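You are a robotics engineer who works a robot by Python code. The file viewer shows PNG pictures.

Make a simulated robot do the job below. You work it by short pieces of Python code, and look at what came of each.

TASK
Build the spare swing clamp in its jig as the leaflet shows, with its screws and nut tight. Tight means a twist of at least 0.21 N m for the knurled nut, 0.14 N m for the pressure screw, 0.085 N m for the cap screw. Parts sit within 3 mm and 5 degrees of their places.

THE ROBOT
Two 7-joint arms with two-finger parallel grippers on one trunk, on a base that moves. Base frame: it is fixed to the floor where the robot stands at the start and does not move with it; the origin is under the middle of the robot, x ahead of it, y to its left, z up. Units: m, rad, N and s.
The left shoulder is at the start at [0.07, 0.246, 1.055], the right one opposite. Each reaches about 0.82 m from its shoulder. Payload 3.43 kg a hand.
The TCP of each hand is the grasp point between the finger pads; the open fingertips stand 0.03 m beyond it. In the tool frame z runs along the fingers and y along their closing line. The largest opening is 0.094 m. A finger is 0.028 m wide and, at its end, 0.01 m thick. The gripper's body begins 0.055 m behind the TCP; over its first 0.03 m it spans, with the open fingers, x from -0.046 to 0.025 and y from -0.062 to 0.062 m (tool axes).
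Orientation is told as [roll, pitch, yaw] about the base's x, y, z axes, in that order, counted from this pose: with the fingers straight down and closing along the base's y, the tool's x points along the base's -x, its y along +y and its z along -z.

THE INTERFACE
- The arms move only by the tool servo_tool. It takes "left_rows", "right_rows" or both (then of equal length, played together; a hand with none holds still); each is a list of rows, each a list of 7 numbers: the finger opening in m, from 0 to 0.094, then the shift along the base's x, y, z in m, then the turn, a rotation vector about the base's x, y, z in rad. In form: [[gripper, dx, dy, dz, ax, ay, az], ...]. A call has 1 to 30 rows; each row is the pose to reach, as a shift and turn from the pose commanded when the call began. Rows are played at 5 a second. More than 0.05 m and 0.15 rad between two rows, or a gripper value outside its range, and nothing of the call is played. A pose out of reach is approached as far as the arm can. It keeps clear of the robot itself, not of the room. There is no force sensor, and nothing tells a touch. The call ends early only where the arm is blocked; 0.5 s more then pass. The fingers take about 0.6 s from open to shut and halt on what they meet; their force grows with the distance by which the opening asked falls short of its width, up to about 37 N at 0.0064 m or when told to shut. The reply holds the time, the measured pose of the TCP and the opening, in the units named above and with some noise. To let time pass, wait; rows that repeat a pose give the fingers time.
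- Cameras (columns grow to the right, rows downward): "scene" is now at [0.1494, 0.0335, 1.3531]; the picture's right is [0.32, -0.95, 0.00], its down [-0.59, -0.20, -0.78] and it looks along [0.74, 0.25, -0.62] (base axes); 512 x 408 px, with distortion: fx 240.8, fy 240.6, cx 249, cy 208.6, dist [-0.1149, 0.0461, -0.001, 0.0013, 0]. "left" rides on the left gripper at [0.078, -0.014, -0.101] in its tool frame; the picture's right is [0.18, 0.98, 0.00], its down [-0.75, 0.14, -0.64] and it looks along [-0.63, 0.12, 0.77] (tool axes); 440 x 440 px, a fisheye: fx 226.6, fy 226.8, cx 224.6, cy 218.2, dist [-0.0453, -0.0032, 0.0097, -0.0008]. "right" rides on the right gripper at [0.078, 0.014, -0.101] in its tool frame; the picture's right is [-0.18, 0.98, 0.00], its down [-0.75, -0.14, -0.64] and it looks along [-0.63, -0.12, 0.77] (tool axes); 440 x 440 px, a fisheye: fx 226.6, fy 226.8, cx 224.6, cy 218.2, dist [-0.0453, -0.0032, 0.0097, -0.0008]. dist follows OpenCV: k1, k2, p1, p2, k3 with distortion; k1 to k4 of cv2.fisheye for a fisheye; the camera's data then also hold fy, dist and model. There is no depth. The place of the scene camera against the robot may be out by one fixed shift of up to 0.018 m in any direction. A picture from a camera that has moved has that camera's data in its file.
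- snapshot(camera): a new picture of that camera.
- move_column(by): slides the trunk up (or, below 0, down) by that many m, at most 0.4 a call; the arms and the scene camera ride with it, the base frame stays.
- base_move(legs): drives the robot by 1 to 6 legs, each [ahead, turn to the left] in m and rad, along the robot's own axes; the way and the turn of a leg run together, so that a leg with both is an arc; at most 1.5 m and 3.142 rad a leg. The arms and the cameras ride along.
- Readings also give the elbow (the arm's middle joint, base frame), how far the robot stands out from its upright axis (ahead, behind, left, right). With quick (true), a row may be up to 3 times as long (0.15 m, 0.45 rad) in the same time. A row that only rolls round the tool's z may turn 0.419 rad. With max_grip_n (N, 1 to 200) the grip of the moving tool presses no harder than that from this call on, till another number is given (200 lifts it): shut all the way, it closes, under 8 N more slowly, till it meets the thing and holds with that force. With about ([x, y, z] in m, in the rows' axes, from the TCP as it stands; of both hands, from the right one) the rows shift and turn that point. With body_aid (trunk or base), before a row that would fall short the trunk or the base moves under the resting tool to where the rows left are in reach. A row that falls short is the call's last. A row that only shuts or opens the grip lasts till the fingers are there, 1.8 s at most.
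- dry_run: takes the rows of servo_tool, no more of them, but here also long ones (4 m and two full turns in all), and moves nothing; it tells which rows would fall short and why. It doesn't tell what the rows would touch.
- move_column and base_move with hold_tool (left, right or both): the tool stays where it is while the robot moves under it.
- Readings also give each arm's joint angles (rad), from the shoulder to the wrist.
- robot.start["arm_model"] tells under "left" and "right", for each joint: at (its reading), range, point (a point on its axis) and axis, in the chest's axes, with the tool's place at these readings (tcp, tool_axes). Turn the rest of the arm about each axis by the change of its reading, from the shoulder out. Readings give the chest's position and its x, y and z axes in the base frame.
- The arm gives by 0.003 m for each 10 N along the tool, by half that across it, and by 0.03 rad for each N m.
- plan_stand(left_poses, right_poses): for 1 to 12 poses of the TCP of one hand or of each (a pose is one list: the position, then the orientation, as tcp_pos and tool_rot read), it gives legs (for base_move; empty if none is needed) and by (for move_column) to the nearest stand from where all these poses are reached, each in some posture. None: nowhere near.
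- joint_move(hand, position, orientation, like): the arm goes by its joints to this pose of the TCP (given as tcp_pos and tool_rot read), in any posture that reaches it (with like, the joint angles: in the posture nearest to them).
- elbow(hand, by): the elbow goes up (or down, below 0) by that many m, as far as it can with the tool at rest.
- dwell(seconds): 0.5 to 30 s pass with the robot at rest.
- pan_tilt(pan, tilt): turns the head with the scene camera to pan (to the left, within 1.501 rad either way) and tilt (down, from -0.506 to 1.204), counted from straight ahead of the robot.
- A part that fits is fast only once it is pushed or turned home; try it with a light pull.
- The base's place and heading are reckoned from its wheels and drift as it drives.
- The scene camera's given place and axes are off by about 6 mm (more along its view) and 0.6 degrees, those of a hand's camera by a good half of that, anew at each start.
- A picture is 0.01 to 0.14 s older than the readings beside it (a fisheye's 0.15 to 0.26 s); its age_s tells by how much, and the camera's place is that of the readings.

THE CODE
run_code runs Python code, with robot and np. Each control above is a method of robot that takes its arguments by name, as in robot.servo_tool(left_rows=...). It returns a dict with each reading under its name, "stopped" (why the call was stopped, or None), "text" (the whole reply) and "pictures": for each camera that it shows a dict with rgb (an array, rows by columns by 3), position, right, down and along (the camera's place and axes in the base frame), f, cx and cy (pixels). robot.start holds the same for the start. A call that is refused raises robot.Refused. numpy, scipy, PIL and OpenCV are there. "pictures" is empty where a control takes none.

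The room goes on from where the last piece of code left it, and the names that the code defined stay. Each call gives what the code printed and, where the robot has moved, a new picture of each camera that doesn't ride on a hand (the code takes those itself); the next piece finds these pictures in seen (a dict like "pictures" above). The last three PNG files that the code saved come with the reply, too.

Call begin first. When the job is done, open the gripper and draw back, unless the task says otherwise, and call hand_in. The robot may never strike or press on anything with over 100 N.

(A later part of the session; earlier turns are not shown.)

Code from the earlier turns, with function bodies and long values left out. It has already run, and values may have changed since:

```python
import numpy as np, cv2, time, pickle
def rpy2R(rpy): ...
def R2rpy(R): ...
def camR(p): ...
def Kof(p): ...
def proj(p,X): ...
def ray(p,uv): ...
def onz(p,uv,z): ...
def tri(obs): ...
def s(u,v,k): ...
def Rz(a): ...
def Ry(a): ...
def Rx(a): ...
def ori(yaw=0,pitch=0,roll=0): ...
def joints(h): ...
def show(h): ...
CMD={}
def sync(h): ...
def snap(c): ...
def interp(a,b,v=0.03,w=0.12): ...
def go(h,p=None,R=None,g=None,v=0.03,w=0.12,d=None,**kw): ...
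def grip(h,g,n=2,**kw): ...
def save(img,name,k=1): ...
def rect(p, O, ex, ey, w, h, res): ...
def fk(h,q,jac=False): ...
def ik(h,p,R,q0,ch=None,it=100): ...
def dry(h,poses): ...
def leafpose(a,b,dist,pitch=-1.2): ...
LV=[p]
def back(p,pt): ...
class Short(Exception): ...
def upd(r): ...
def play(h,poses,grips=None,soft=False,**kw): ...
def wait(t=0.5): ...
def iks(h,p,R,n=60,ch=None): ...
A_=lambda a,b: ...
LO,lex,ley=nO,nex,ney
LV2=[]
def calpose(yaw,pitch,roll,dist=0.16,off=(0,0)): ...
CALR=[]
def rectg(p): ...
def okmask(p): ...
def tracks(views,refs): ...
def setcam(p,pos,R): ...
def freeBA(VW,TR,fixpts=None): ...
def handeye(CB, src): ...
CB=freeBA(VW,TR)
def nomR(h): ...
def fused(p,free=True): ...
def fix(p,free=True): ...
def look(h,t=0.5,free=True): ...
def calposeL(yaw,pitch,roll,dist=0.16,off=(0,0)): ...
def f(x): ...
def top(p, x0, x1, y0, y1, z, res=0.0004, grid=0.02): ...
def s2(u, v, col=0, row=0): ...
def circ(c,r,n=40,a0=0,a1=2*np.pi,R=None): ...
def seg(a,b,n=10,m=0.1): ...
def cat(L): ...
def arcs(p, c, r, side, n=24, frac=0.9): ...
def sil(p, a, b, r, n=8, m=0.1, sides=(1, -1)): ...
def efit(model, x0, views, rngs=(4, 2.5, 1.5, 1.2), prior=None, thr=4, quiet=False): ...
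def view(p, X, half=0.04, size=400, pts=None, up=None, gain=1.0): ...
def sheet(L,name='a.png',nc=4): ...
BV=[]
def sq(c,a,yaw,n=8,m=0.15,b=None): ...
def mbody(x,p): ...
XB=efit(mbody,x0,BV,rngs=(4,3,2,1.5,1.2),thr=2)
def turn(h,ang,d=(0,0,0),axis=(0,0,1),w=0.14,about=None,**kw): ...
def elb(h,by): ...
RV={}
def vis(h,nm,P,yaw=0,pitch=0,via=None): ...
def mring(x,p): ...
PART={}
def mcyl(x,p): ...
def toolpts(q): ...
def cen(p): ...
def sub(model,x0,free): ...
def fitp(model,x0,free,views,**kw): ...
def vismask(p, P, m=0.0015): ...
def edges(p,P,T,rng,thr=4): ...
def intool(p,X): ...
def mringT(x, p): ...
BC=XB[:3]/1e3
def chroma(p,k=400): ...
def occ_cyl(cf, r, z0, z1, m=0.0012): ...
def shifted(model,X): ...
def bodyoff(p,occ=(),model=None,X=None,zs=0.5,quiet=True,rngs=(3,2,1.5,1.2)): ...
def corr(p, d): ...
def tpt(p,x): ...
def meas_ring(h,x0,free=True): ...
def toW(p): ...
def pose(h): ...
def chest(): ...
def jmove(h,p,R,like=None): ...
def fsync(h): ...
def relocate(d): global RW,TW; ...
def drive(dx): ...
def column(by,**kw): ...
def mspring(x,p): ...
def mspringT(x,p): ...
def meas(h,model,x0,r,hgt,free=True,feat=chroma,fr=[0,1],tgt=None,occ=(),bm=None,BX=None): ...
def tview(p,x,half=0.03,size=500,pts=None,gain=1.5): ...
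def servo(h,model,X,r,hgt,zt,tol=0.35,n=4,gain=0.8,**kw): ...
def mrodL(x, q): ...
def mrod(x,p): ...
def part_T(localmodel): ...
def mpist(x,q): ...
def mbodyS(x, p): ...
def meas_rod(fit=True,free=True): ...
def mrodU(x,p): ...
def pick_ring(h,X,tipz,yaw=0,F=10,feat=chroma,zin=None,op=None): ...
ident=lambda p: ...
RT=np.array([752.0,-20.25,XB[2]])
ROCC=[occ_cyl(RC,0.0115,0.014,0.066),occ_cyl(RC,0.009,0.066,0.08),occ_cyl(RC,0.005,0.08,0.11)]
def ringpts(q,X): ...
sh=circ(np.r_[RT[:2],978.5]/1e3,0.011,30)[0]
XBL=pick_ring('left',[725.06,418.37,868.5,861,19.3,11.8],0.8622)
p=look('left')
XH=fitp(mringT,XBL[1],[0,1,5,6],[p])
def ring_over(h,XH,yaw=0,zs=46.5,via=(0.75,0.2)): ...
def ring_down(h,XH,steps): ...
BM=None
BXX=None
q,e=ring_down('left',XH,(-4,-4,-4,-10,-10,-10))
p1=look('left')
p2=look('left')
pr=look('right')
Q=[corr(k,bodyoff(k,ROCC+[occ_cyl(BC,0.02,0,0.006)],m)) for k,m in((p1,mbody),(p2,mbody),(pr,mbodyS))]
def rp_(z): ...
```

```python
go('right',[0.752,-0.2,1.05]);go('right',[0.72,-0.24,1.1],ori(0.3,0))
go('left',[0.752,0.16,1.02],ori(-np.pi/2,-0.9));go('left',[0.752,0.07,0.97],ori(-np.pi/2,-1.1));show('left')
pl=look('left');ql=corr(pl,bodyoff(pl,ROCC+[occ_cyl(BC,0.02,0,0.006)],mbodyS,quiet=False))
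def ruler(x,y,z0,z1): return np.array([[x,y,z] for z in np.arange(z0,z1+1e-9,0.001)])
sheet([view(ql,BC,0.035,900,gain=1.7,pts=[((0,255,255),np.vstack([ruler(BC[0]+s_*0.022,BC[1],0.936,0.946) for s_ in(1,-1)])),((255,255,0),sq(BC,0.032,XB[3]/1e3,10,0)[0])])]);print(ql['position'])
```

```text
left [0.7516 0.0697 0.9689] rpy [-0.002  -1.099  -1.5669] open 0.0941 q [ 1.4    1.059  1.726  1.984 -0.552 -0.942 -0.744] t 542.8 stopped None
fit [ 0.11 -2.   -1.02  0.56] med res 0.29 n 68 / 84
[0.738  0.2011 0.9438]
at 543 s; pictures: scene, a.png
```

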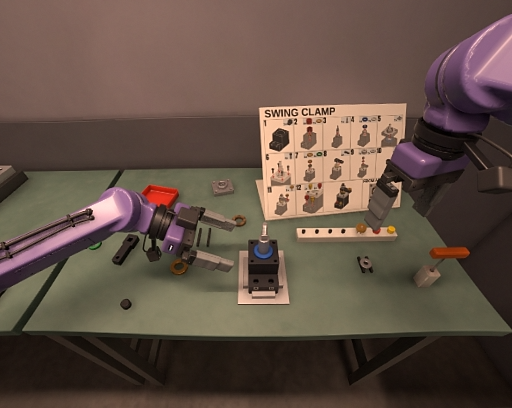

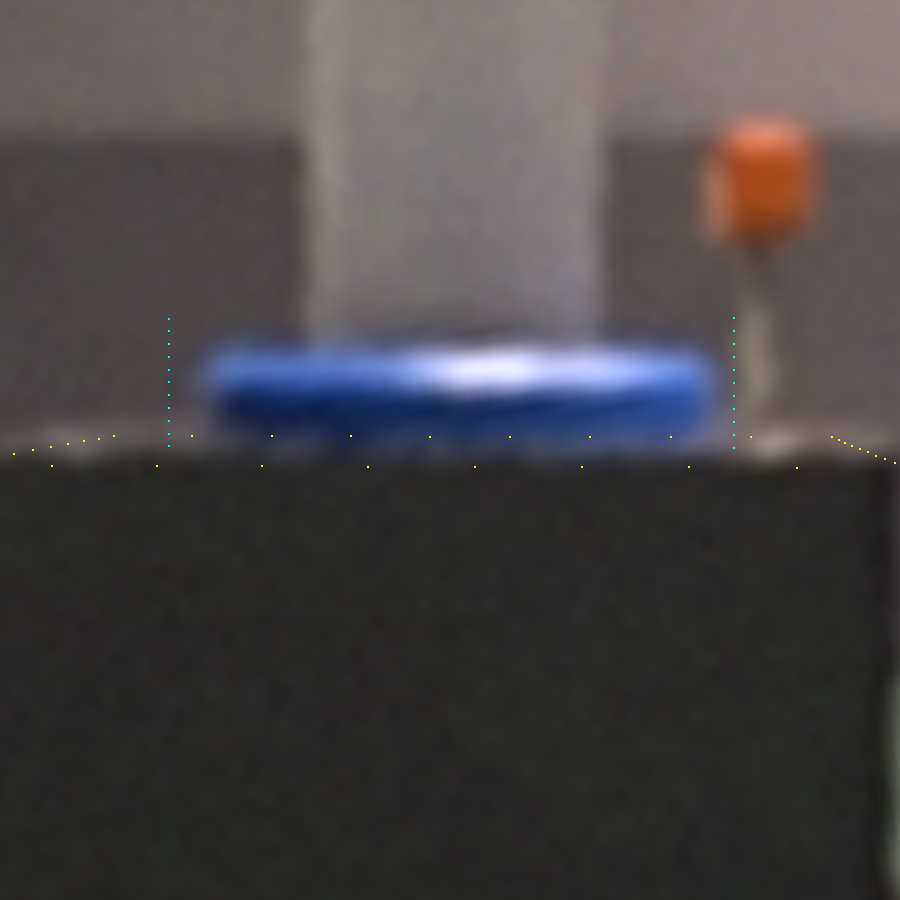

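```python
def stack(views,a0,b0,w,h,res,refi=0,minc=0.8):
    O=LO+lex*a0+ley*b0;ims=[rect(p,O,lex,ley,w,h,res) for p in views]
    g=lambda im: cv2.GaussianBlur(im.mean(2).astype(np.float32),(0,0),0.0003/res)
    acc=0;ws=0;n=0
    for p,im in zip(views,ims):
        Wm=np.eye(2,3,dtype=np.float32)
        try: cc,Wm=cv2.findTransformECC(g(ims[refi]),g(im),Wm,cv2.MOTION_AFFINE,(3,200,1e-6),None,5)
        except Exception: continue
        if cc<minc: continue
        D=np.linalg.norm(p['position']-(O+lex*w/2+ley*h/2));wt=1/D**4
        acc=acc+wt*cv2.warpAffine(im,Wm,im.shape[1::-1],flags=cv2.INTER_CUBIC|cv2.WARP_INVERSE_MAP,borderMode=cv2.BORDER_REPLICATE)*ims[refi].mean()/im.mean();ws+=wt;n+=1
    out=acc/ws;print(n)
    return out+1.2*(out-cv2.GaussianBlur(out,(0,0),0.0007/res))
im=stack([LV2[1]]+CALR+[LV[3]],0.332,0.06,0.07,0.07,0.00007,minc=0.95)
save(im*1.4,'a.png')
```

```text
1
at 543 s; pictures: a.png
```

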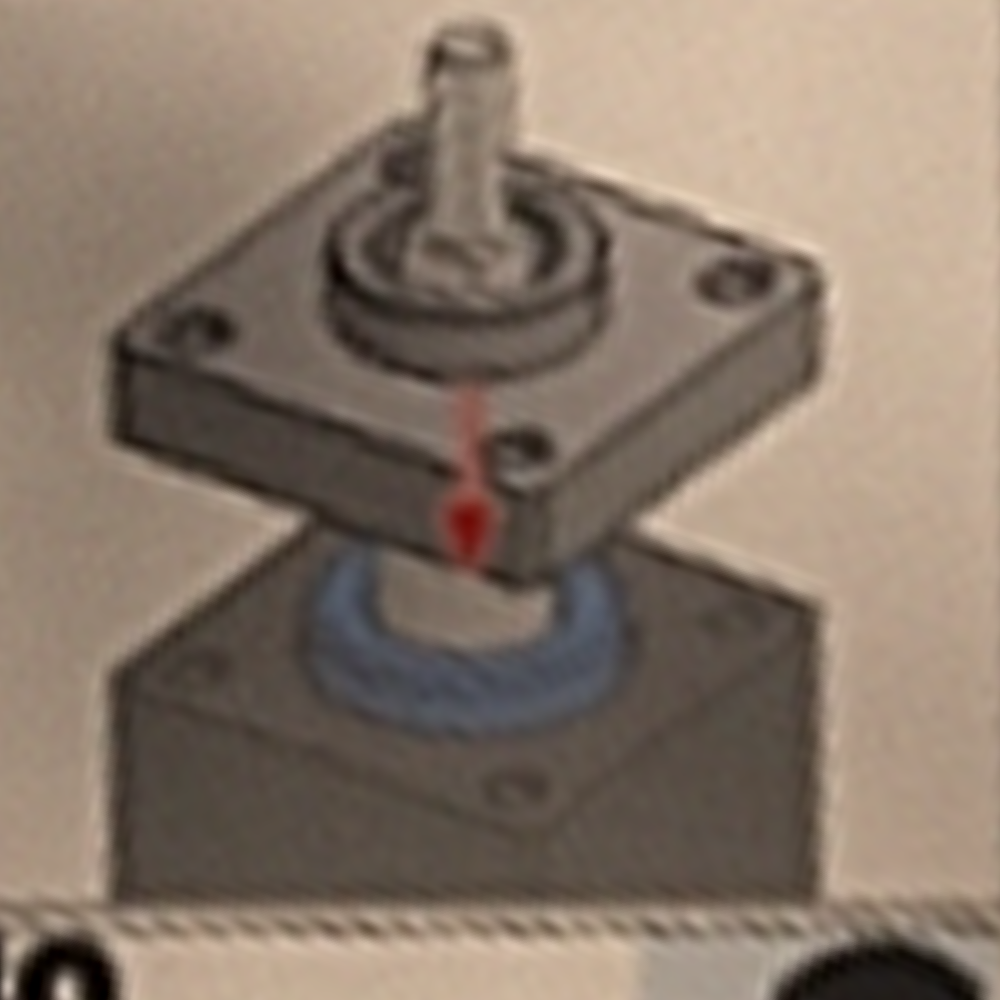

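```python
def stack(a0,b0,w,h,res,sharp=1.5):
    O=LO+lex*a0+ley*b0;acc=0;ws=0;n=0
    for p in CB:
        m=np.zeros((440,440,3),np.uint8);cv2.circle(m,(224,218),225,(255,255,255),-1)
        cv2.fillPoly(m,[np.array([(60,440),(70,255),(105,195),(145,168),(172,205),(165,252),(298,238),(283,145),(310,142),(345,170),(385,225),(400,440)])],(0,0,0));m[:4]=0;m[:,:4]=0;m[:,-4:]=0
        q=dict(p);q['rgb']=m;M=rect(q,O,lex,ley,w,h,res*10)[...,0]
        if (M<250).mean()>0.02: continue
        im=rect(p,O,lex,ley,w,h,res);D=np.linalg.norm(p['position']-(O+lex*w/2+ley*h/2));wt=1/D**4
        acc=acc+wt*im/im.mean()*150;ws+=wt;n+=1
    out=acc/ws;print(n)
    return out+sharp*(out-cv2.GaussianBlur(out,(0,0),0.0008/res))
save(np.hstack([stack(0.332,0.058,0.07,0.07,0.00008),stack(0.008,0.14,0.07,0.07,0.00008)]),'a.png')
save(np.hstack([stack(0.255,0.058,0.07,0.07,0.00008),stack(0.19,0.205,0.07,0.08,0.00008)[:875]]),'b.png')
```

```text
10
10
12
16
at 543 s; pictures: a.png, b.png
```

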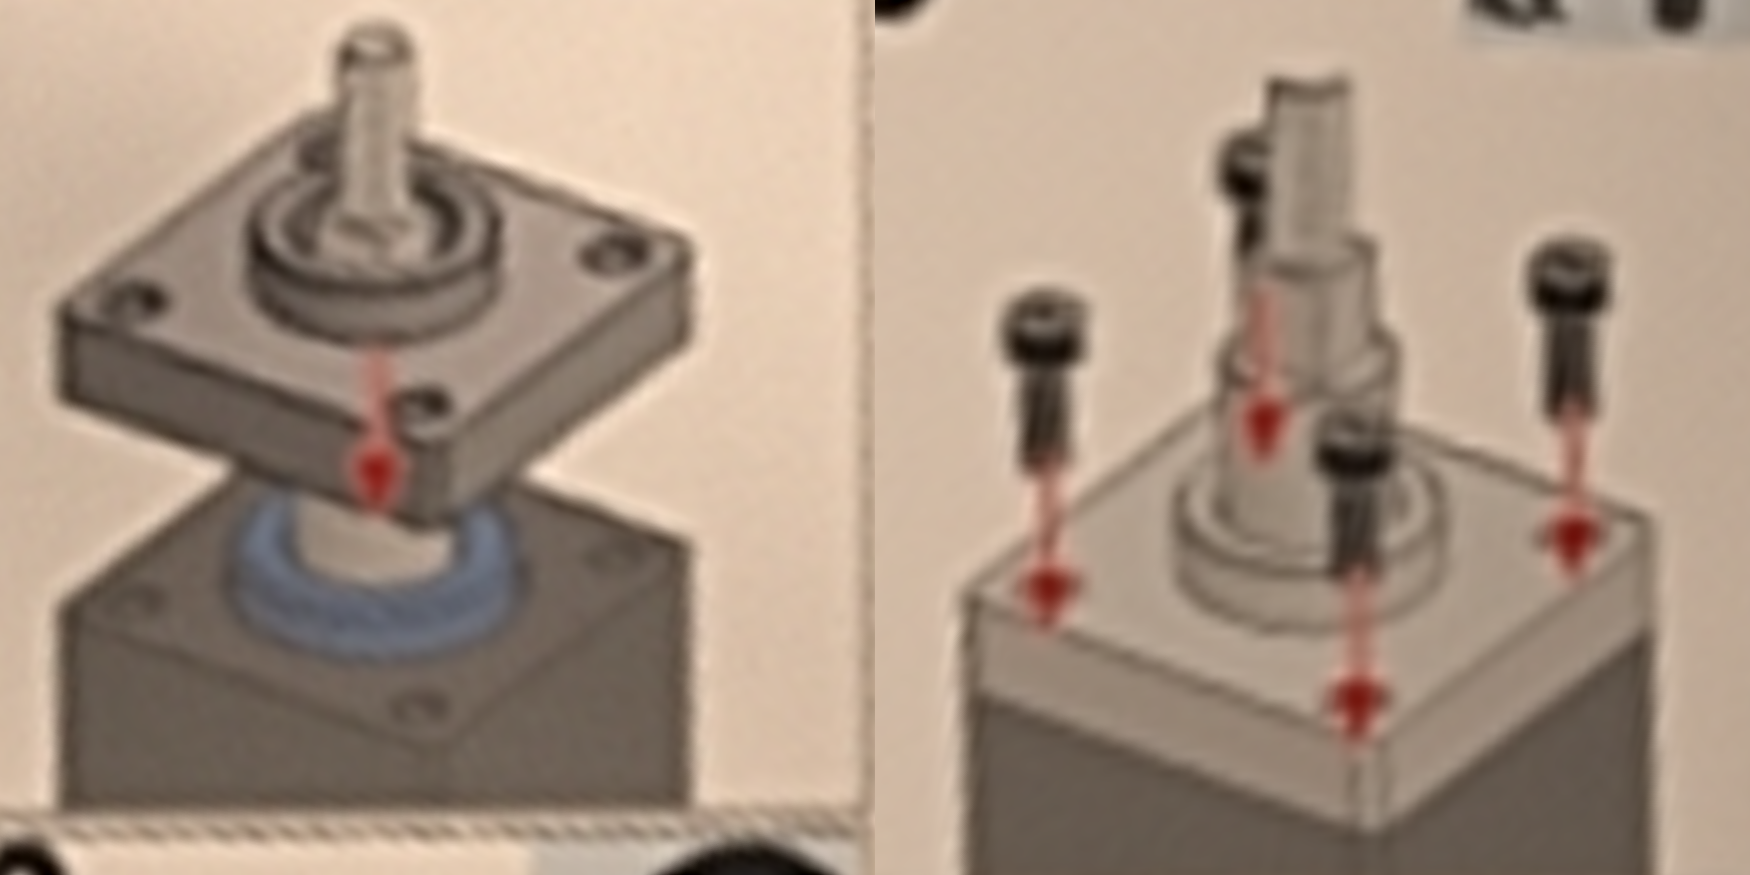

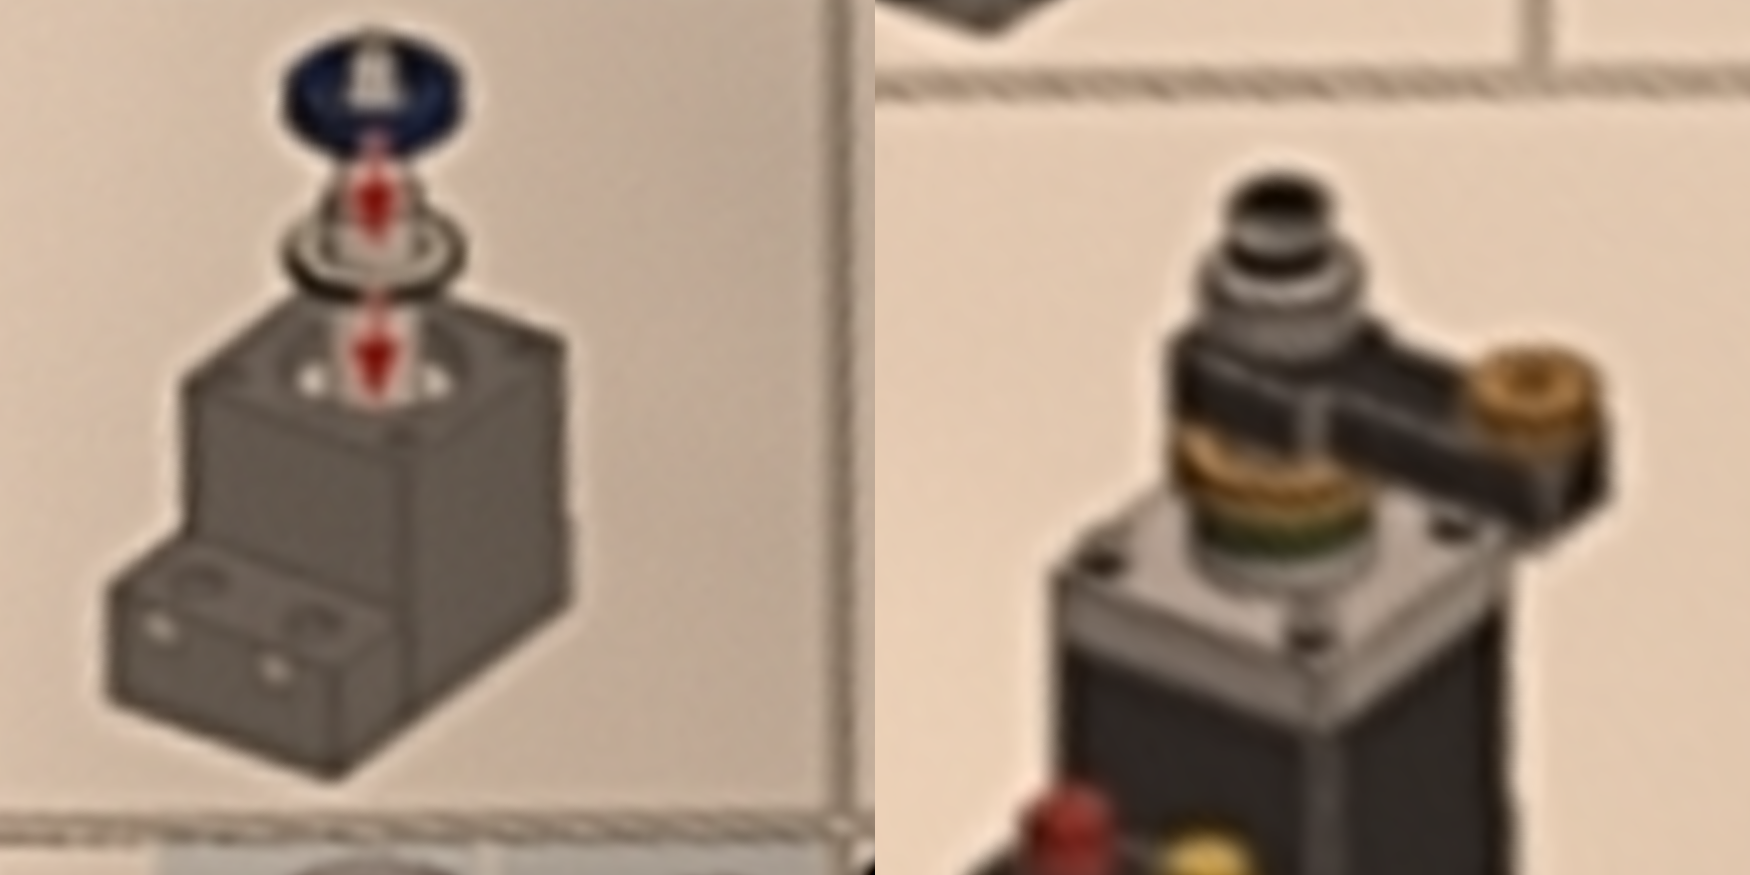

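```python
go('left',[0.752,0.16,1.03],ori(-np.pi/2,-0.8));go('left',[0.76,0.2,1.06],ori(0))
go('right',[0.68,-0.28,1.12],ori(0))
drive(0.14)
vis('left','c1',[1.01,0.11,0.96],0,via=1.0)
vis('left','c2',[1.07,0.10,0.955],0)
vis('left','c3',[1.05,0.115,0.96],-0.8)
show('left')
def mcover(x,p):
    cx,cy,zt,yaw,a,h,rh,rb,zb,ri,z0=np.array(x)/1e3
    c=np.array([cx,cy,zt]);R=Rz(yaw);o=np.array(p['position'])-c;L=[]
    K=[R@[sx*a,sy*a,0] for sx,sy in[(1,1),(-1,1),(-1,-1),(1,-1)]]
    for i in range(4):
        m=(K[i]+K[(i+1)%4])/2;near=(o-m)@m>0;dz=np.array([0,0,z0-zt if near else 0])
        L.append(seg(c+K[i]+dz,c+K[(i+1)%4]+dz,12,0.12))
    L+=[circ(c+R@[i*h,j*h,0],rh,10) for i in(1,-1) for j in(1,-1)]
    return cat(L)
sheet([view(RV[k],[1.058,0.09,0.875],0.055,600,gain=1.3) for k in('c1','c2','c3')])
```

```text
None {}
chest [0.4282 0.0015 1.0698] [ 0.     -0.0001 -0.0022]
left [1.0507 0.1152 0.9609] rpy [ 0.     -0.002  -0.7989] open 0.0941 q [ 1.813  0.312  1.395  1.025 -0.681 -1.958  0.538] t 561.0 stopped None
at 561 s; pictures: scene, a.png
```

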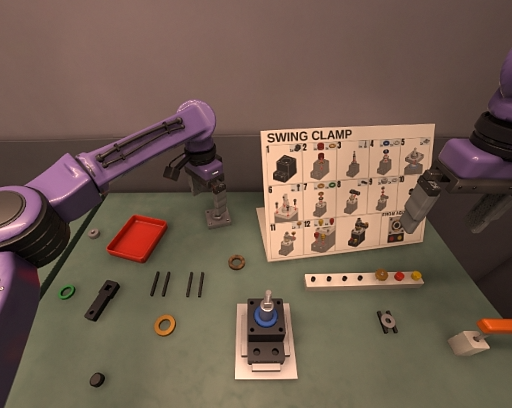

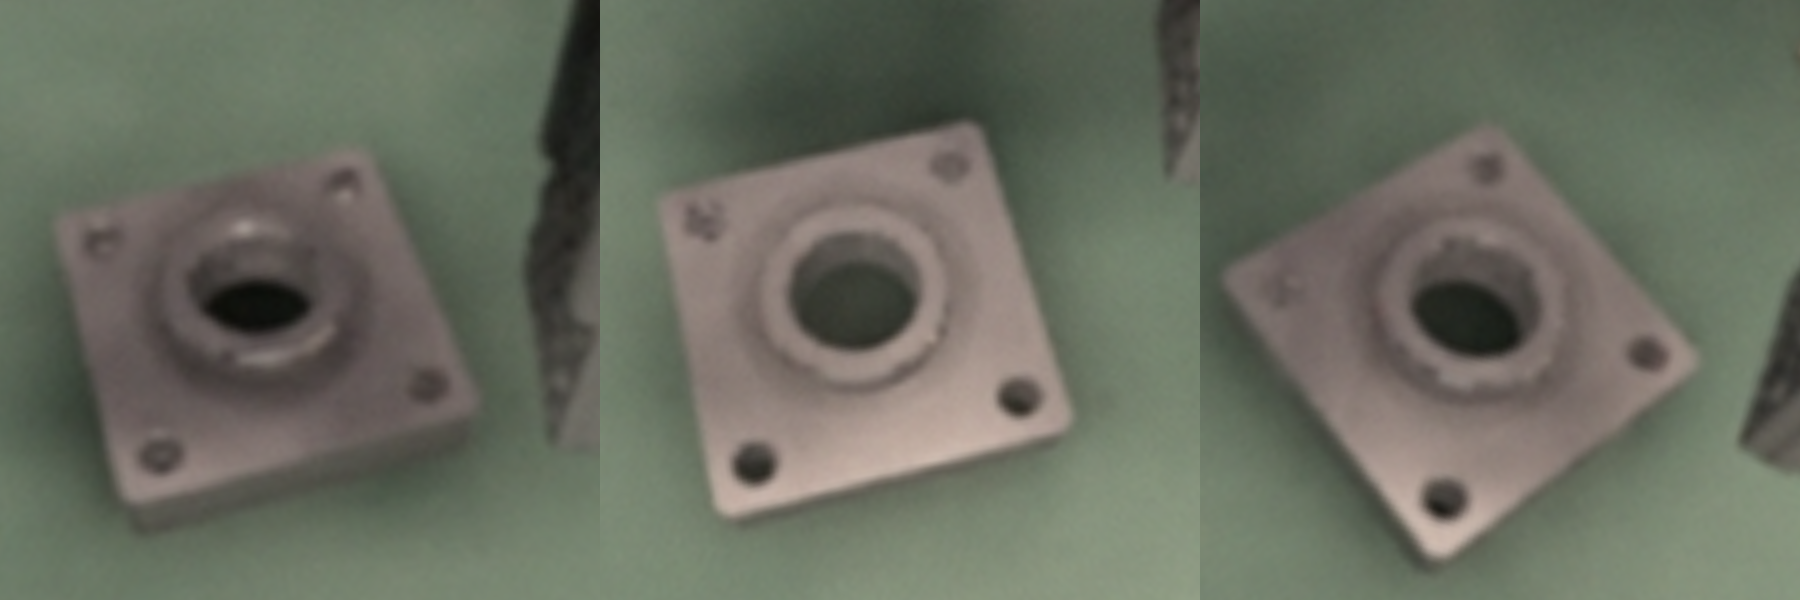

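```python
def mcoverL(x,q):
    yaw,t,a,h,rh,hb,ri=np.array(x)/1e3;R=Rz(yaw);c=np.array([0,0,t])
    return cat([sq(c,a,yaw,14,0.1)]+[circ(c+R@[i*h,j*h,0],rh,10) for i in(1,-1) for j in(1,-1)]+[circ([0,0,hb],ri,30)])
def mcover(x,p):
    c=np.array(x[:3])/1e3;P,T=mcoverL(x[3:],{'position':np.array(p['position'])-c});return P+c,T
VV=[RV[k] for k in('c1','c2','c3')]
x=fitp(mcover,[1055,94,861,200,15,32,24,3.5,23,12],[0,1,3],VV,rngs=(8,6,4,3,2),thr=2)
x=fitp(mcover,x,[0,1,3,4,5,6,7,8,9],VV,rngs=(3,2,1.5),thr=2);PART['cover']=x
sheet([view(p,[1.058,0.09,0.875],0.055,600,gain=1.3,pts=mcover(x,p)[0]) for p in VV])
```

```text
fit [1055.99   97.72  270.79] med res 0.39 n 378 / 378
fit [1056.13   97.67  270.04   14.32   31.82   23.84    3.65   23.37   11.49] med res 0.21 n 378 / 378
at 561 s; pictures: a.png
```

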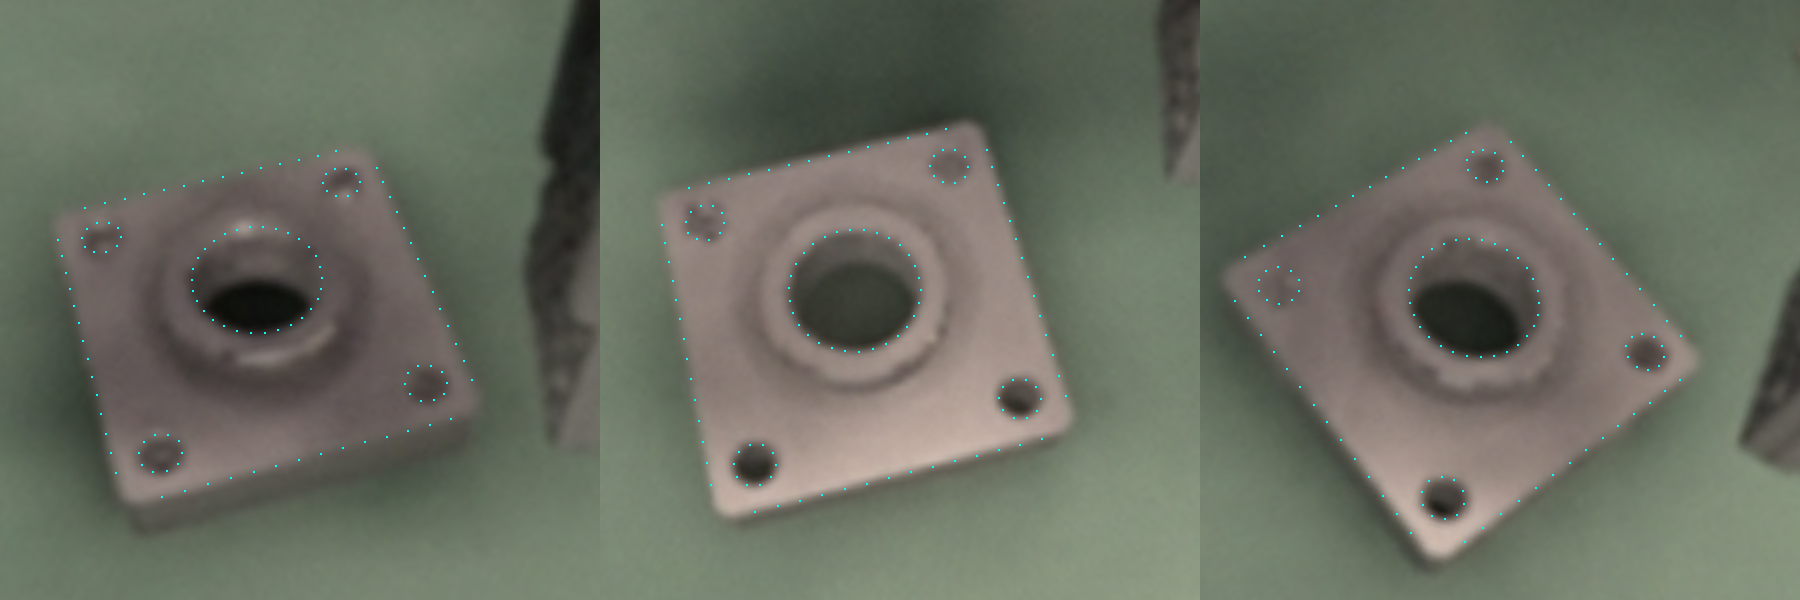

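```python
c=PART['cover'][:2]/1e3;yw=PART['cover'][3]/1e3
go('left',[c[0],c[1],0.95],ori(yw),g=0.085);go('left',[c[0],c[1],0.903],v=0.01)
p=look('left');x=fitp(mcover,PART['cover'],[0,1,3],[p],thr=2)
e=np.r_[x[:2]/1e3-p['fp'][:2],0.8975-p['fp'][2]];print(e*1e3,R2rpy(p['fR']))
go('left',d=e,v=0.002,g=0.072)
grip('left',0.0,n=6,max_grip_n=30);p=look('left',free=False);print(p['open'],p['fp']*1e3)
def mcoverT(x,p): return part_T(mcoverL)(p)(x,p)
XC=np.r_[0,0,p['fp'][2]*1e3-861,0,0,0,PART['cover'][4:]]
xa=fitp(mcoverT,XC,[0,1,5],[p],thr=2)
go('left',d=[0,0,0.015],v=0.005);go('left',d=[-0.03,0.02,0.04]);p2=look('left');xb=fitp(mcoverT,xa,[0,1,2,3,4,5],[p2],thr=2);xb=fitp(mcoverT,xa,[0,1,5],[p2],thr=2)
sheet([tview(q,[0,0,25],0.045,600,pts=mcoverT(x,q)[0]) for q,x in((p,xa),(p2,xb))])
```

```text
fit [1055.66   97.38  274.75] med res 0.27 n 122 / 126
[-0.8141 -0.3928 -5.6115] [0.0022 0.0016 0.2668]
0.064 [1056.7909   97.4751  897.295 ]
fit [ 0.33 -0.02  5.09] med res 0.37 n 100 / 126
fit [ -0.94   0.13  38.12 -11.15  -9.61   8.73] med res 0.31 n 104 / 126
fit [ 0.31 -0.16 -1.49] med res 0.44 n 99 / 126
at 572 s; pictures: scene, a.png
```

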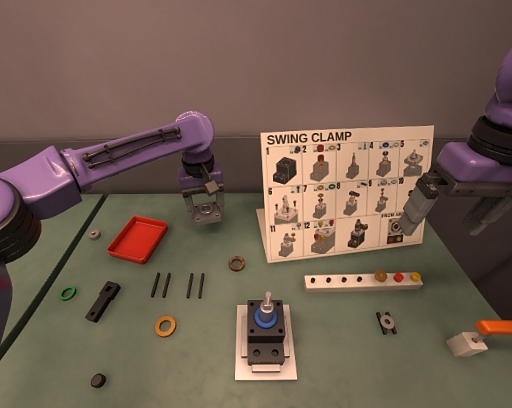

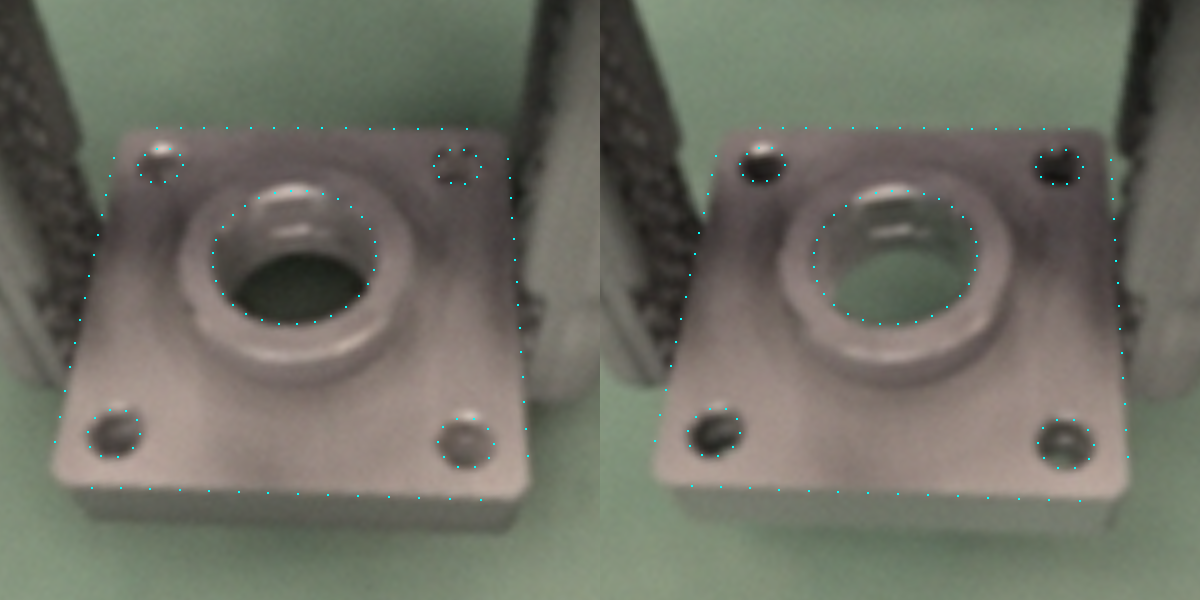

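```python
XC=xa.copy();XC[[0,1,5]]=[0.3,0,0]
def mport(x,p):
    cx,cy,z,yaw=np.array(XB[:4])/1e3;xf,w,zt=np.array(x)/1e3;R=Rz(yaw);c=np.array([cx,cy,zt])
    return cat([seg(c+R@[xf,-w,0],c+R@[xf,w,0],14)]+[seg(c+R@[xf,s_*w,0],c+R@[-0.036,s_*w,0],7) for s_ in(1,-1)])
XPORT=efit(mport,[-62,32,894.4],BV[:3]+BV[4:],thr=2,prior=[None,None,0.2])
def mbody2(x,p): return cat([mbody(x,p),mport(XPORT,p)])
def occ_box(c,yaw,a,b,z0,z1,m=0.0012):
    def oc(p,P):
        R=Rz(yaw);o=(np.array(p['position'])-c)@R;Q=(P-c)@R;d=Q-o;lo=np.array([-a,-b,z0])-m;hi=np.array([a,b,z1])+m
        with np.errstate(divide='ignore',invalid='ignore'): t1=(lo-o)/d;t2=(hi-o)/d
        tn=np.minimum(t1,t2).max(1);tf=np.maximum(t1,t2).min(1);return ~((tn<tf)&(tn<1))
    return oc
BYAW=XB[3]/1e3
ROCC=ROCC+[occ_cyl(BC,0.0205,0,0.007)]
go('left',[0.95,0.12,1.09],ori(0))
drive(-0.135)
go('left',[BC[0]+0.03,BC[1]+0.09,1.09],ori(BYAW));p=look('left')
d=bodyoff(p,ROCC+[occ_box(tpt(p,XC),BYAW,0.032,0.032,0,0.015)],mbody2,quiet=False,rngs=(6,4,3,2,1.5));relocate(d)
go('left',[RT[0]/1e3,RT[1]/1e3,1.085],ori(BYAW));go('left',[RT[0]/1e3,RT[1]/1e3,1.065],v=0.01)
go('right',[0.70,-0.25,1.08],ori(0.8,-0.2));go('right',[0.752,-0.2,1.04],ori(np.pi/2,-0.6));go('right',[0.752,-0.145,1.01])
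def meas_cover(free=True):
    pl=look('left',free=free);oc=ROCC+[occ_box(tpt(pl,XC),BYAW,0.032,0.032,0,0.015)]
    dl=bodyoff(pl,oc,mbody2);ql=corr(pl,dl);e=tpt(ql,XC)*1e3-RT
    print('d',np.round(dl,2),'err',np.round(e,2),'rpy',np.round(R2rpy(ql['fR'])*1e3,1),'cmd',np.round(CMD['left'][0]*1e3,2),'lag %.1f'%((pl['fp'][2]-CMD['left'][0][2])*1e3))
    return ql,e
ql,e=meas_cover()
go('left',d=[-e[0]/1e3,-e[1]/1e3,(40-e[2])/1e3],v=0.006);ql,e=meas_cover()
pr=look('right');qr=corr(pr,bodyoff(pr,ROCC,mbodyS,quiet=False))
cv_=lambda q: np.vstack([sq(tpt(q,XC)+[0,0,dz],0.032,R2rpy(q['fR'])[2],10,0)[0] for dz in(0,0.0145)])
sheet([view(k,[BC[0],BC[1],0.965],0.055,700,gain=1.5,pts=[((0,255,255),cv_(ql)),((255,255,0),mm(XB,k)[0])]) for k,mm in((ql,mbody2),(qr,mbodyS))])
```

```text
fit [-61.78  32.02 895.01] med res 0.38 n 108 / 112
None {}
chest [0.2972 0.002  1.0693] [-0.      0.0009 -0.0038]
fit [ 1.6  -2.37 -0.88 -5.01] med res 0.18 n 134 / 208
d [ 0.2   0.44 -2.   -0.59] err [-1.32  0.09 95.29] rpy [-0.7  2.3 11.5] cmd [ 752.    -20.25 1065.  ] lag 0.4
d [ 0.11 -0.07 -1.17  0.23] err [-0.41 -0.07 38.79] rpy [-1.4  2.5 11.2] cmd [ 753.32  -20.34 1009.71] lag 0.0
fit [-0.28  2.7  -0.83 -0.26] med res 0.10 n 74 / 84
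at 590 s; pictures: scene, a.png
```

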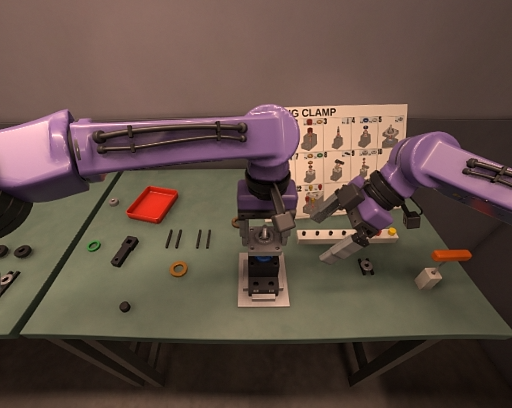

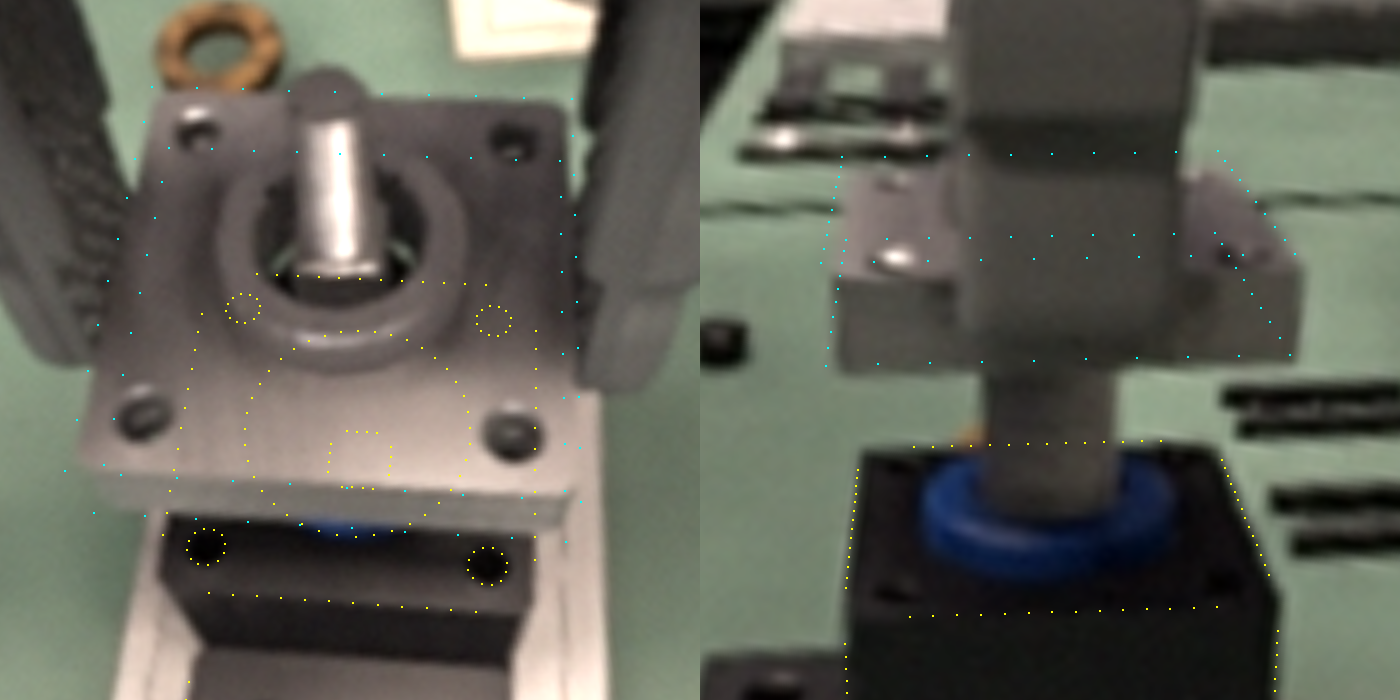

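```python
def mcovS(c,yaw,p,a=0.032,t=0.0145):
    o=np.array(p['position'])-c;az=np.arctan2(o[1],o[0])
    K=np.array([Rz(yaw)@[sx*(a-0.002),sy*(a-0.002),0] for sx,sy in[(1,1),(-1,1),(-1,-1),(1,-1)]]);w=np.array([-np.sin(az),np.cos(az),0])
    lat=(K@w)/(np.linalg.norm(o[:2])-K@[np.cos(az),np.sin(az),0])
    L=[seg(c+K[k]+w*0.002*sg+[0,0,0.002],c+K[k]+w*0.002*sg+[0,0,t-0.001],8) for k,sg in((lat.argmax(),1),(lat.argmin(),-1))]
    L+=[seg(c+Rz(yaw)@[s_*0.017,-a,0],c+Rz(yaw)@[s_*0.029,-a,0],5) for s_ in(1,-1)]
    return cat(L)
def side_cover(ql):
    pr=look('right');c0=tpt(ql,XC);qr=corr(pr,bodyoff(pr,ROCC+[occ_box(c0,BYAW,0.032,0.032,0,0.015)],mbodyS))
    x=efit(lambda x,p:mcovS(c0+np.array([x[0],0,x[1]])/1e3,BYAW,p,a=x[2]/1e3),[0,0,32],[qr],rngs=(3,2,1.5),thr=3,quiet=True)
    e=c0*1e3+[x[0],0,x[1]]-RT;print('side',np.round(e,2),np.round(x,2));return qr,e
qr,es=side_cover(ql)
for i in range(2):
    go('left',d=[-es[0]*0.7/1e3,-e[1]*0.7/1e3,-0.001],v=0.002);ql,e=meas_cover();qr,es=side_cover(ql)
    if abs(es[0])<0.3 and abs(e[1])<0.3: break
```

```text
side [ 1.17 -0.07 37.39] [ 1.57 -1.4  32.21]
d [ 0.42  0.3  -1.25  0.11] err [-0.94 -0.27 38.17] rpy [-0.8  2.3 10.7] cmd [ 752.51  -20.29 1008.71] lag 0.3
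side [ 0.52 -0.27 37.05] [ 1.46 -1.12 32.11]
d [-0.    0.03 -0.87 -0.18] err [-1.39  0.51 36.6 ] rpy [-1.7  2.2 10.4] cmd [ 752.14  -20.1  1007.71] lag 0.1
side [-0.05  0.51 35.47] [ 1.35 -1.13 32.14]
at 593 s; pictures: scene
```

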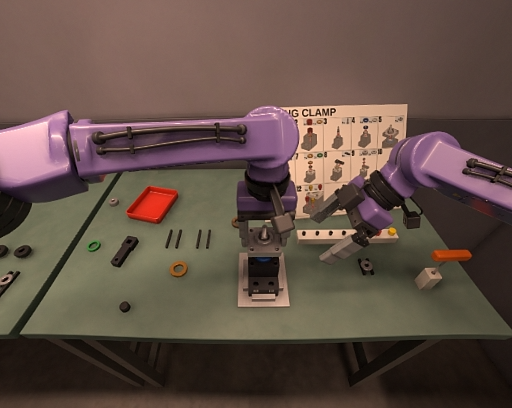

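```python
go('left',d=[0.0001,-0.0002,0])
for dz in(-3,-3,-5,-7,-7):
    go('left',d=[0,0,dz/1e3],v=0.002);ql,e=meas_cover(False);qr,es=side_cover(ql)
    if ql['fp'][2]-CMD['left'][0][2]>0.003: break
sheet([view(k,[BC[0],BC[1],0.95],0.055,600,gain=1.5) for k in(ql,qr)])
```

```text
d [-0.48  0.15 -1.07  1.02] err [-1.58  0.32 33.86] rpy [-1.9  2.6 10.5] cmd [ 752.24  -20.3  1004.71] lag 0.2
side [-0.25  0.32 32.75] [ 1.33 -1.11 32.09]
d [-0.7   0.02 -1.32  0.33] err [-0.79  0.06 31.09] rpy [-1.1  2.2 11.3] cmd [ 752.24  -20.3  1001.71] lag 0.2
side [-0.21  0.06 29.25] [ 0.59 -1.84 31.86]
d [-0.14 -0.18 -0.77  0.52] err [-1.2   0.33 26.32] rpy [-1.6  3.  10.9] cmd [752.24 -20.3  996.71] lag 0.9
side [ 0.52  0.33 24.5 ] [ 1.72 -1.82 32.2 ]
d [-0.57  0.12 -0.77  0.95] err [-0.66  0.56 18.22] rpy [-1.4  2.5  9.9] cmd [752.24 -20.3  989.71] lag -0.2
side [ 0.55  0.56 16.65] [ 1.21 -1.57 32.15]
d [-0.36 -0.16 -0.69  0.76] err [-0.43  0.14 11.15] rpy [-1.9  2.  11.3] cmd [752.24 -20.3  982.71] lag -0.1
side [0.72 0.14 9.54] [ 1.15 -1.62 31.84]
at 603 s; pictures: scene, a.png
```

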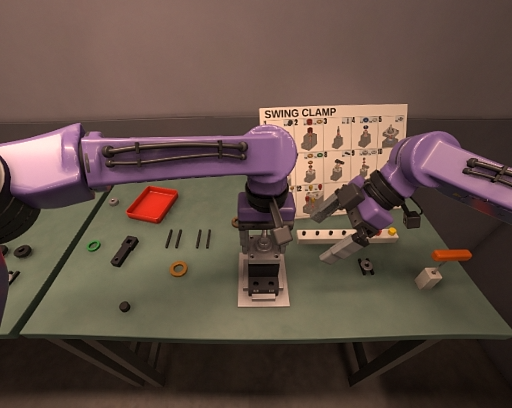

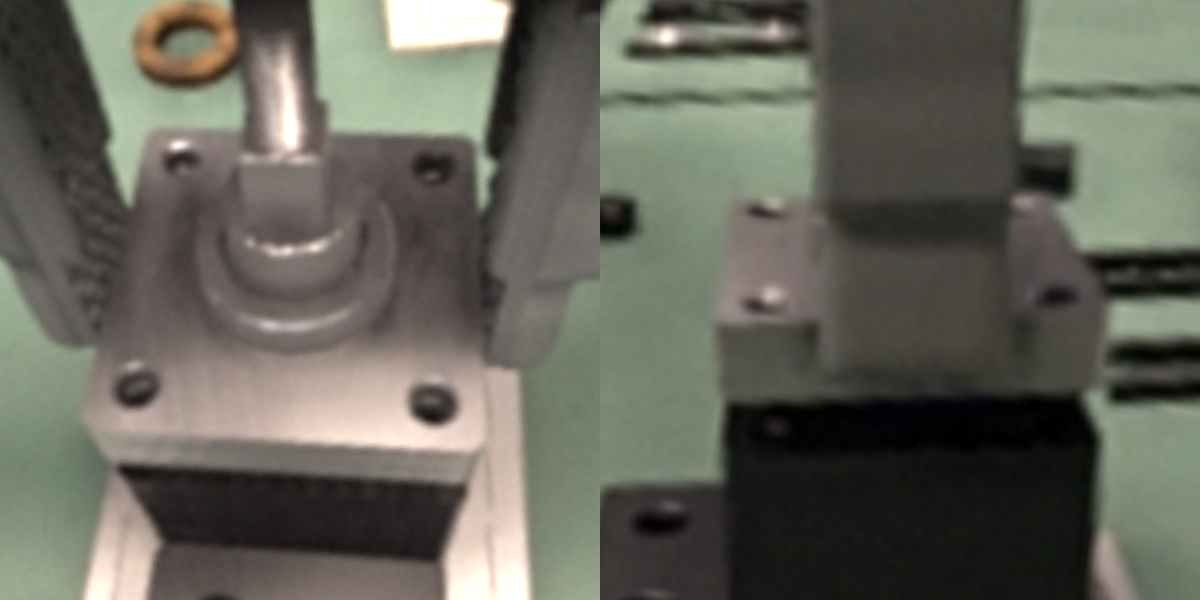

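```python
turn('left',-0.003,d=[-0.0002,-0.0001,0])
for dz in(-2.5,-2.5,-2.5,-2,-2):
    go('left',d=[0,0,dz/1e3],v=0.0015);ql,e=meas_cover(False);qr,es=side_cover(ql)
    if ql['fp'][2]-CMD['left'][0][2]>0.003: break
sheet([view(k,[BC[0],BC[1],0.94],0.05,600,gain=1.5) for k in(ql,qr)])
```

```text
d [-0.25 -0.18 -0.53  0.39] err [-0.61 -0.06  9.55] rpy [-1.9  3.3  3.5] cmd [752.04 -20.4  980.21] lag 0.9
side [ 0.49 -0.06  7.56] [ 1.1  -1.99 32.03]
d [-1.16  0.74 -0.36 -0.01] err [-0.6   0.44  6.92] rpy [-1.3  2.6  3. ] cmd [752.04 -20.4  977.71] lag 1.0
side [-0.34  0.44  4.27] [ 0.26 -2.65 31.41]
d [-0.46  0.02 -0.5  -1.42] err [-1.13  0.29  4.46] rpy [-1.5  3.   4. ] cmd [752.04 -20.4  975.21] lag 0.9
side [-0.79  0.29  2.98] [ 0.34 -1.48 31.59]
d [ 0.37 -0.58 -1.71 -0.69] err [-1.49  0.08  2.4 ] rpy [-1.2  3.7  4.9] cmd [752.04 -20.4  973.21] lag -0.4
side [-0.9   0.08 -0.37] [ 0.59 -2.77 31.75]
d [ 0.04 -0.32 -1.72 -0.54] err [-1.39  0.03  2.57] rpy [0.1 2.2 2.8] cmd [752.04 -20.4  971.21] lag 1.7
side [-1.23  0.03 -0.54] [ 0.16 -3.11 31.35]
at 612 s; pictures: scene, a.png
```

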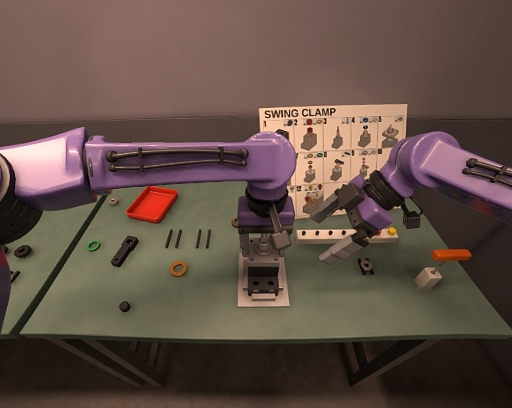

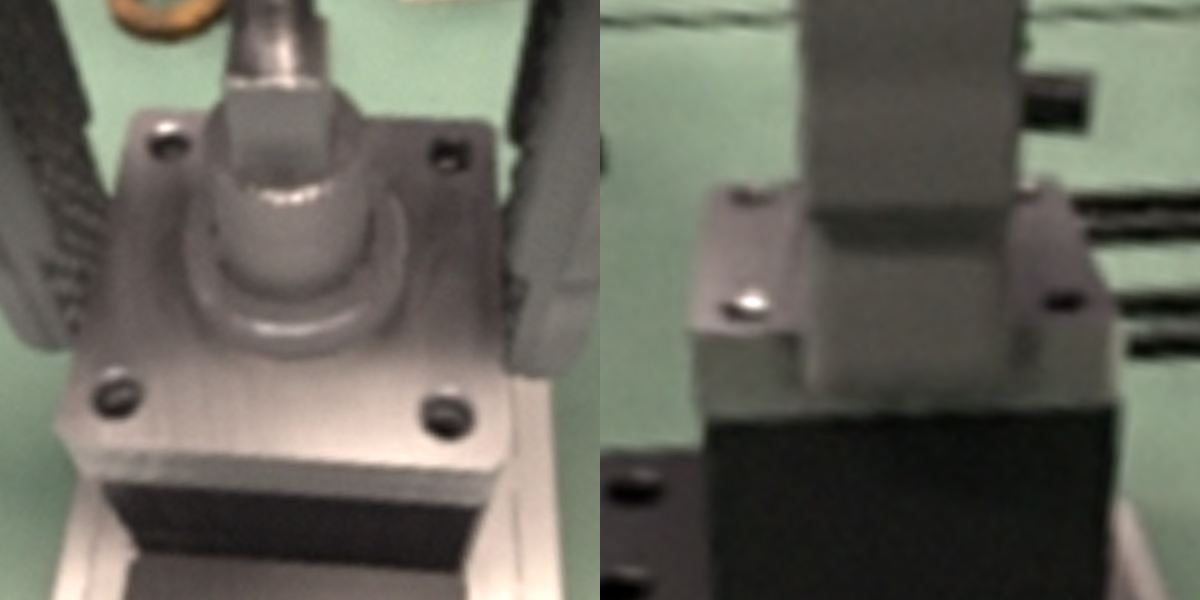

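```python
def vedges(p,c,yaw,z0,z1,a=0.032,f=0.002):
    o=np.array(p['position'])-c;az=np.arctan2(o[1],o[0])
    K=np.array([Rz(yaw)@[sx*(a-f),sy*(a-f),0] for sx,sy in[(1,1),(-1,1),(-1,-1),(1,-1)]]);w=np.array([-np.sin(az),np.cos(az),0])
    lat=(K@w)/(np.linalg.norm(o[:2])-K@[np.cos(az),np.sin(az),0])
    return cat([seg(c+K[k]+w*f*sg+[0,0,z0],c+K[k]+w*f*sg+[0,0,z1],12,0) for k,sg in((lat.argmax(),1),(lat.argmin(),-1))])
def seam(p,ax):
    out=[]
    for z0,z1 in((0.003,0.012),(-0.016,-0.003)):
        out.append(efit(lambda x,p:vedges(p,BC+np.eye(3)[ax]*x[0]/1e3,BYAW,z0,z1,x[1]/1e3),[0,32],[p],rngs=(3,2,1.5),thr=2,quiet=True))
    print('axis',ax,'cover',out[0],'body',out[1],'step %.2f'%(out[0][0]-out[1][0]));return out[0][0]-out[1][0]
for i in range(2): pr=look('right');seam(pr,0)
seam(ql,1)
```

```text
axis 0 cover [-0.2331 32.3382] body [ 0.2442 31.8136] step -0.48
axis 0 cover [-0.206  32.3478] body [ 0.3238 31.8316] step -0.53
axis 1 cover [ 0.1957 32.118 ] body [-0.2898 31.6531] step 0.49
at 613 s; pictures: scene
```

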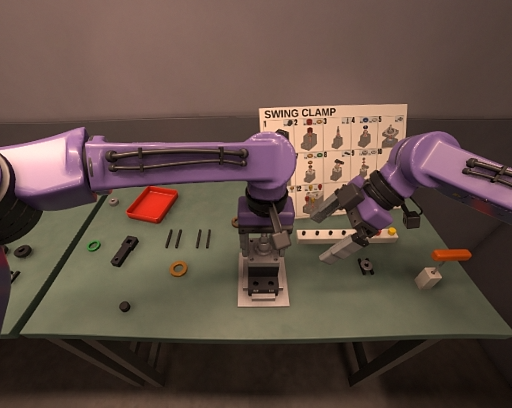

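```python
go('left',[0.7525,-0.0206,0.9738],v=0.002);wait(0.5);go('left',[0.7525,-0.0206,0.9722],v=0.002)
pr=look('right');seam(pr,0);ql,e=meas_cover(False);seam(ql,1)
```

```text
axis 0 cover [ 0.2669 31.7943] body [ 0.1572 31.6721] step 0.11
d [-0.11  0.63 -0.33 -0.2 ] err [-0.12 -0.04  1.85] rpy [0.  3.  3.2] cmd [752.5 -20.6 972.2] lag 1.4
axis 1 cover [-0.0771 31.6413] body [-0.4121 31.4493] step 0.33
at 616 s; pictures: scene
```

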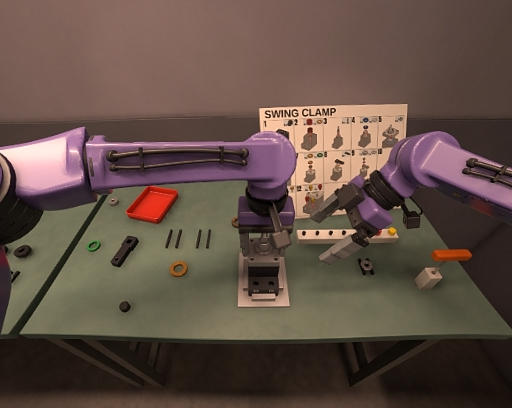

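```python
go('left',d=[0,0,0.0008]);grip('left',0.085,n=3)
go('left',d=[0,0,0.095],v=0.02);go('left',d=[0.015,0,0],g=0.094);c1=look('left')
go('left',[0.77,0.2,1.08]);c2=look('right')
go('right',[0.752,-0.13,0.99],ori(np.pi/2,-0.7));c3=look('right');seam(c3,0)
go('right',[0.752,-0.2,1.06]);go('right',[0.76,-0.1,1.08],ori(0));go('right',[0.83,-0.006,1.065]);c4=look('right')
go('right',[0.70,-0.006,1.07]);go('right',[0.665,-0.02,1.0],ori(0,-0.6));c5=look('right');seam(c5,1)
go('right',[0.68,-0.1,1.08],ori(0))
sheet([view(k,[BC[0],BC[1],0.945],0.05,600,gain=1.4) for k in(c3,c4,c5)])
```

```text
axis 0 cover [-0.6953 31.8109] body [-0.3867 31.7037] step -0.31
axis 1 cover [ 0.3276 32.1216] body [-0.5226 31.8667] step 0.85
at 637 s; pictures: scene, a.png
```

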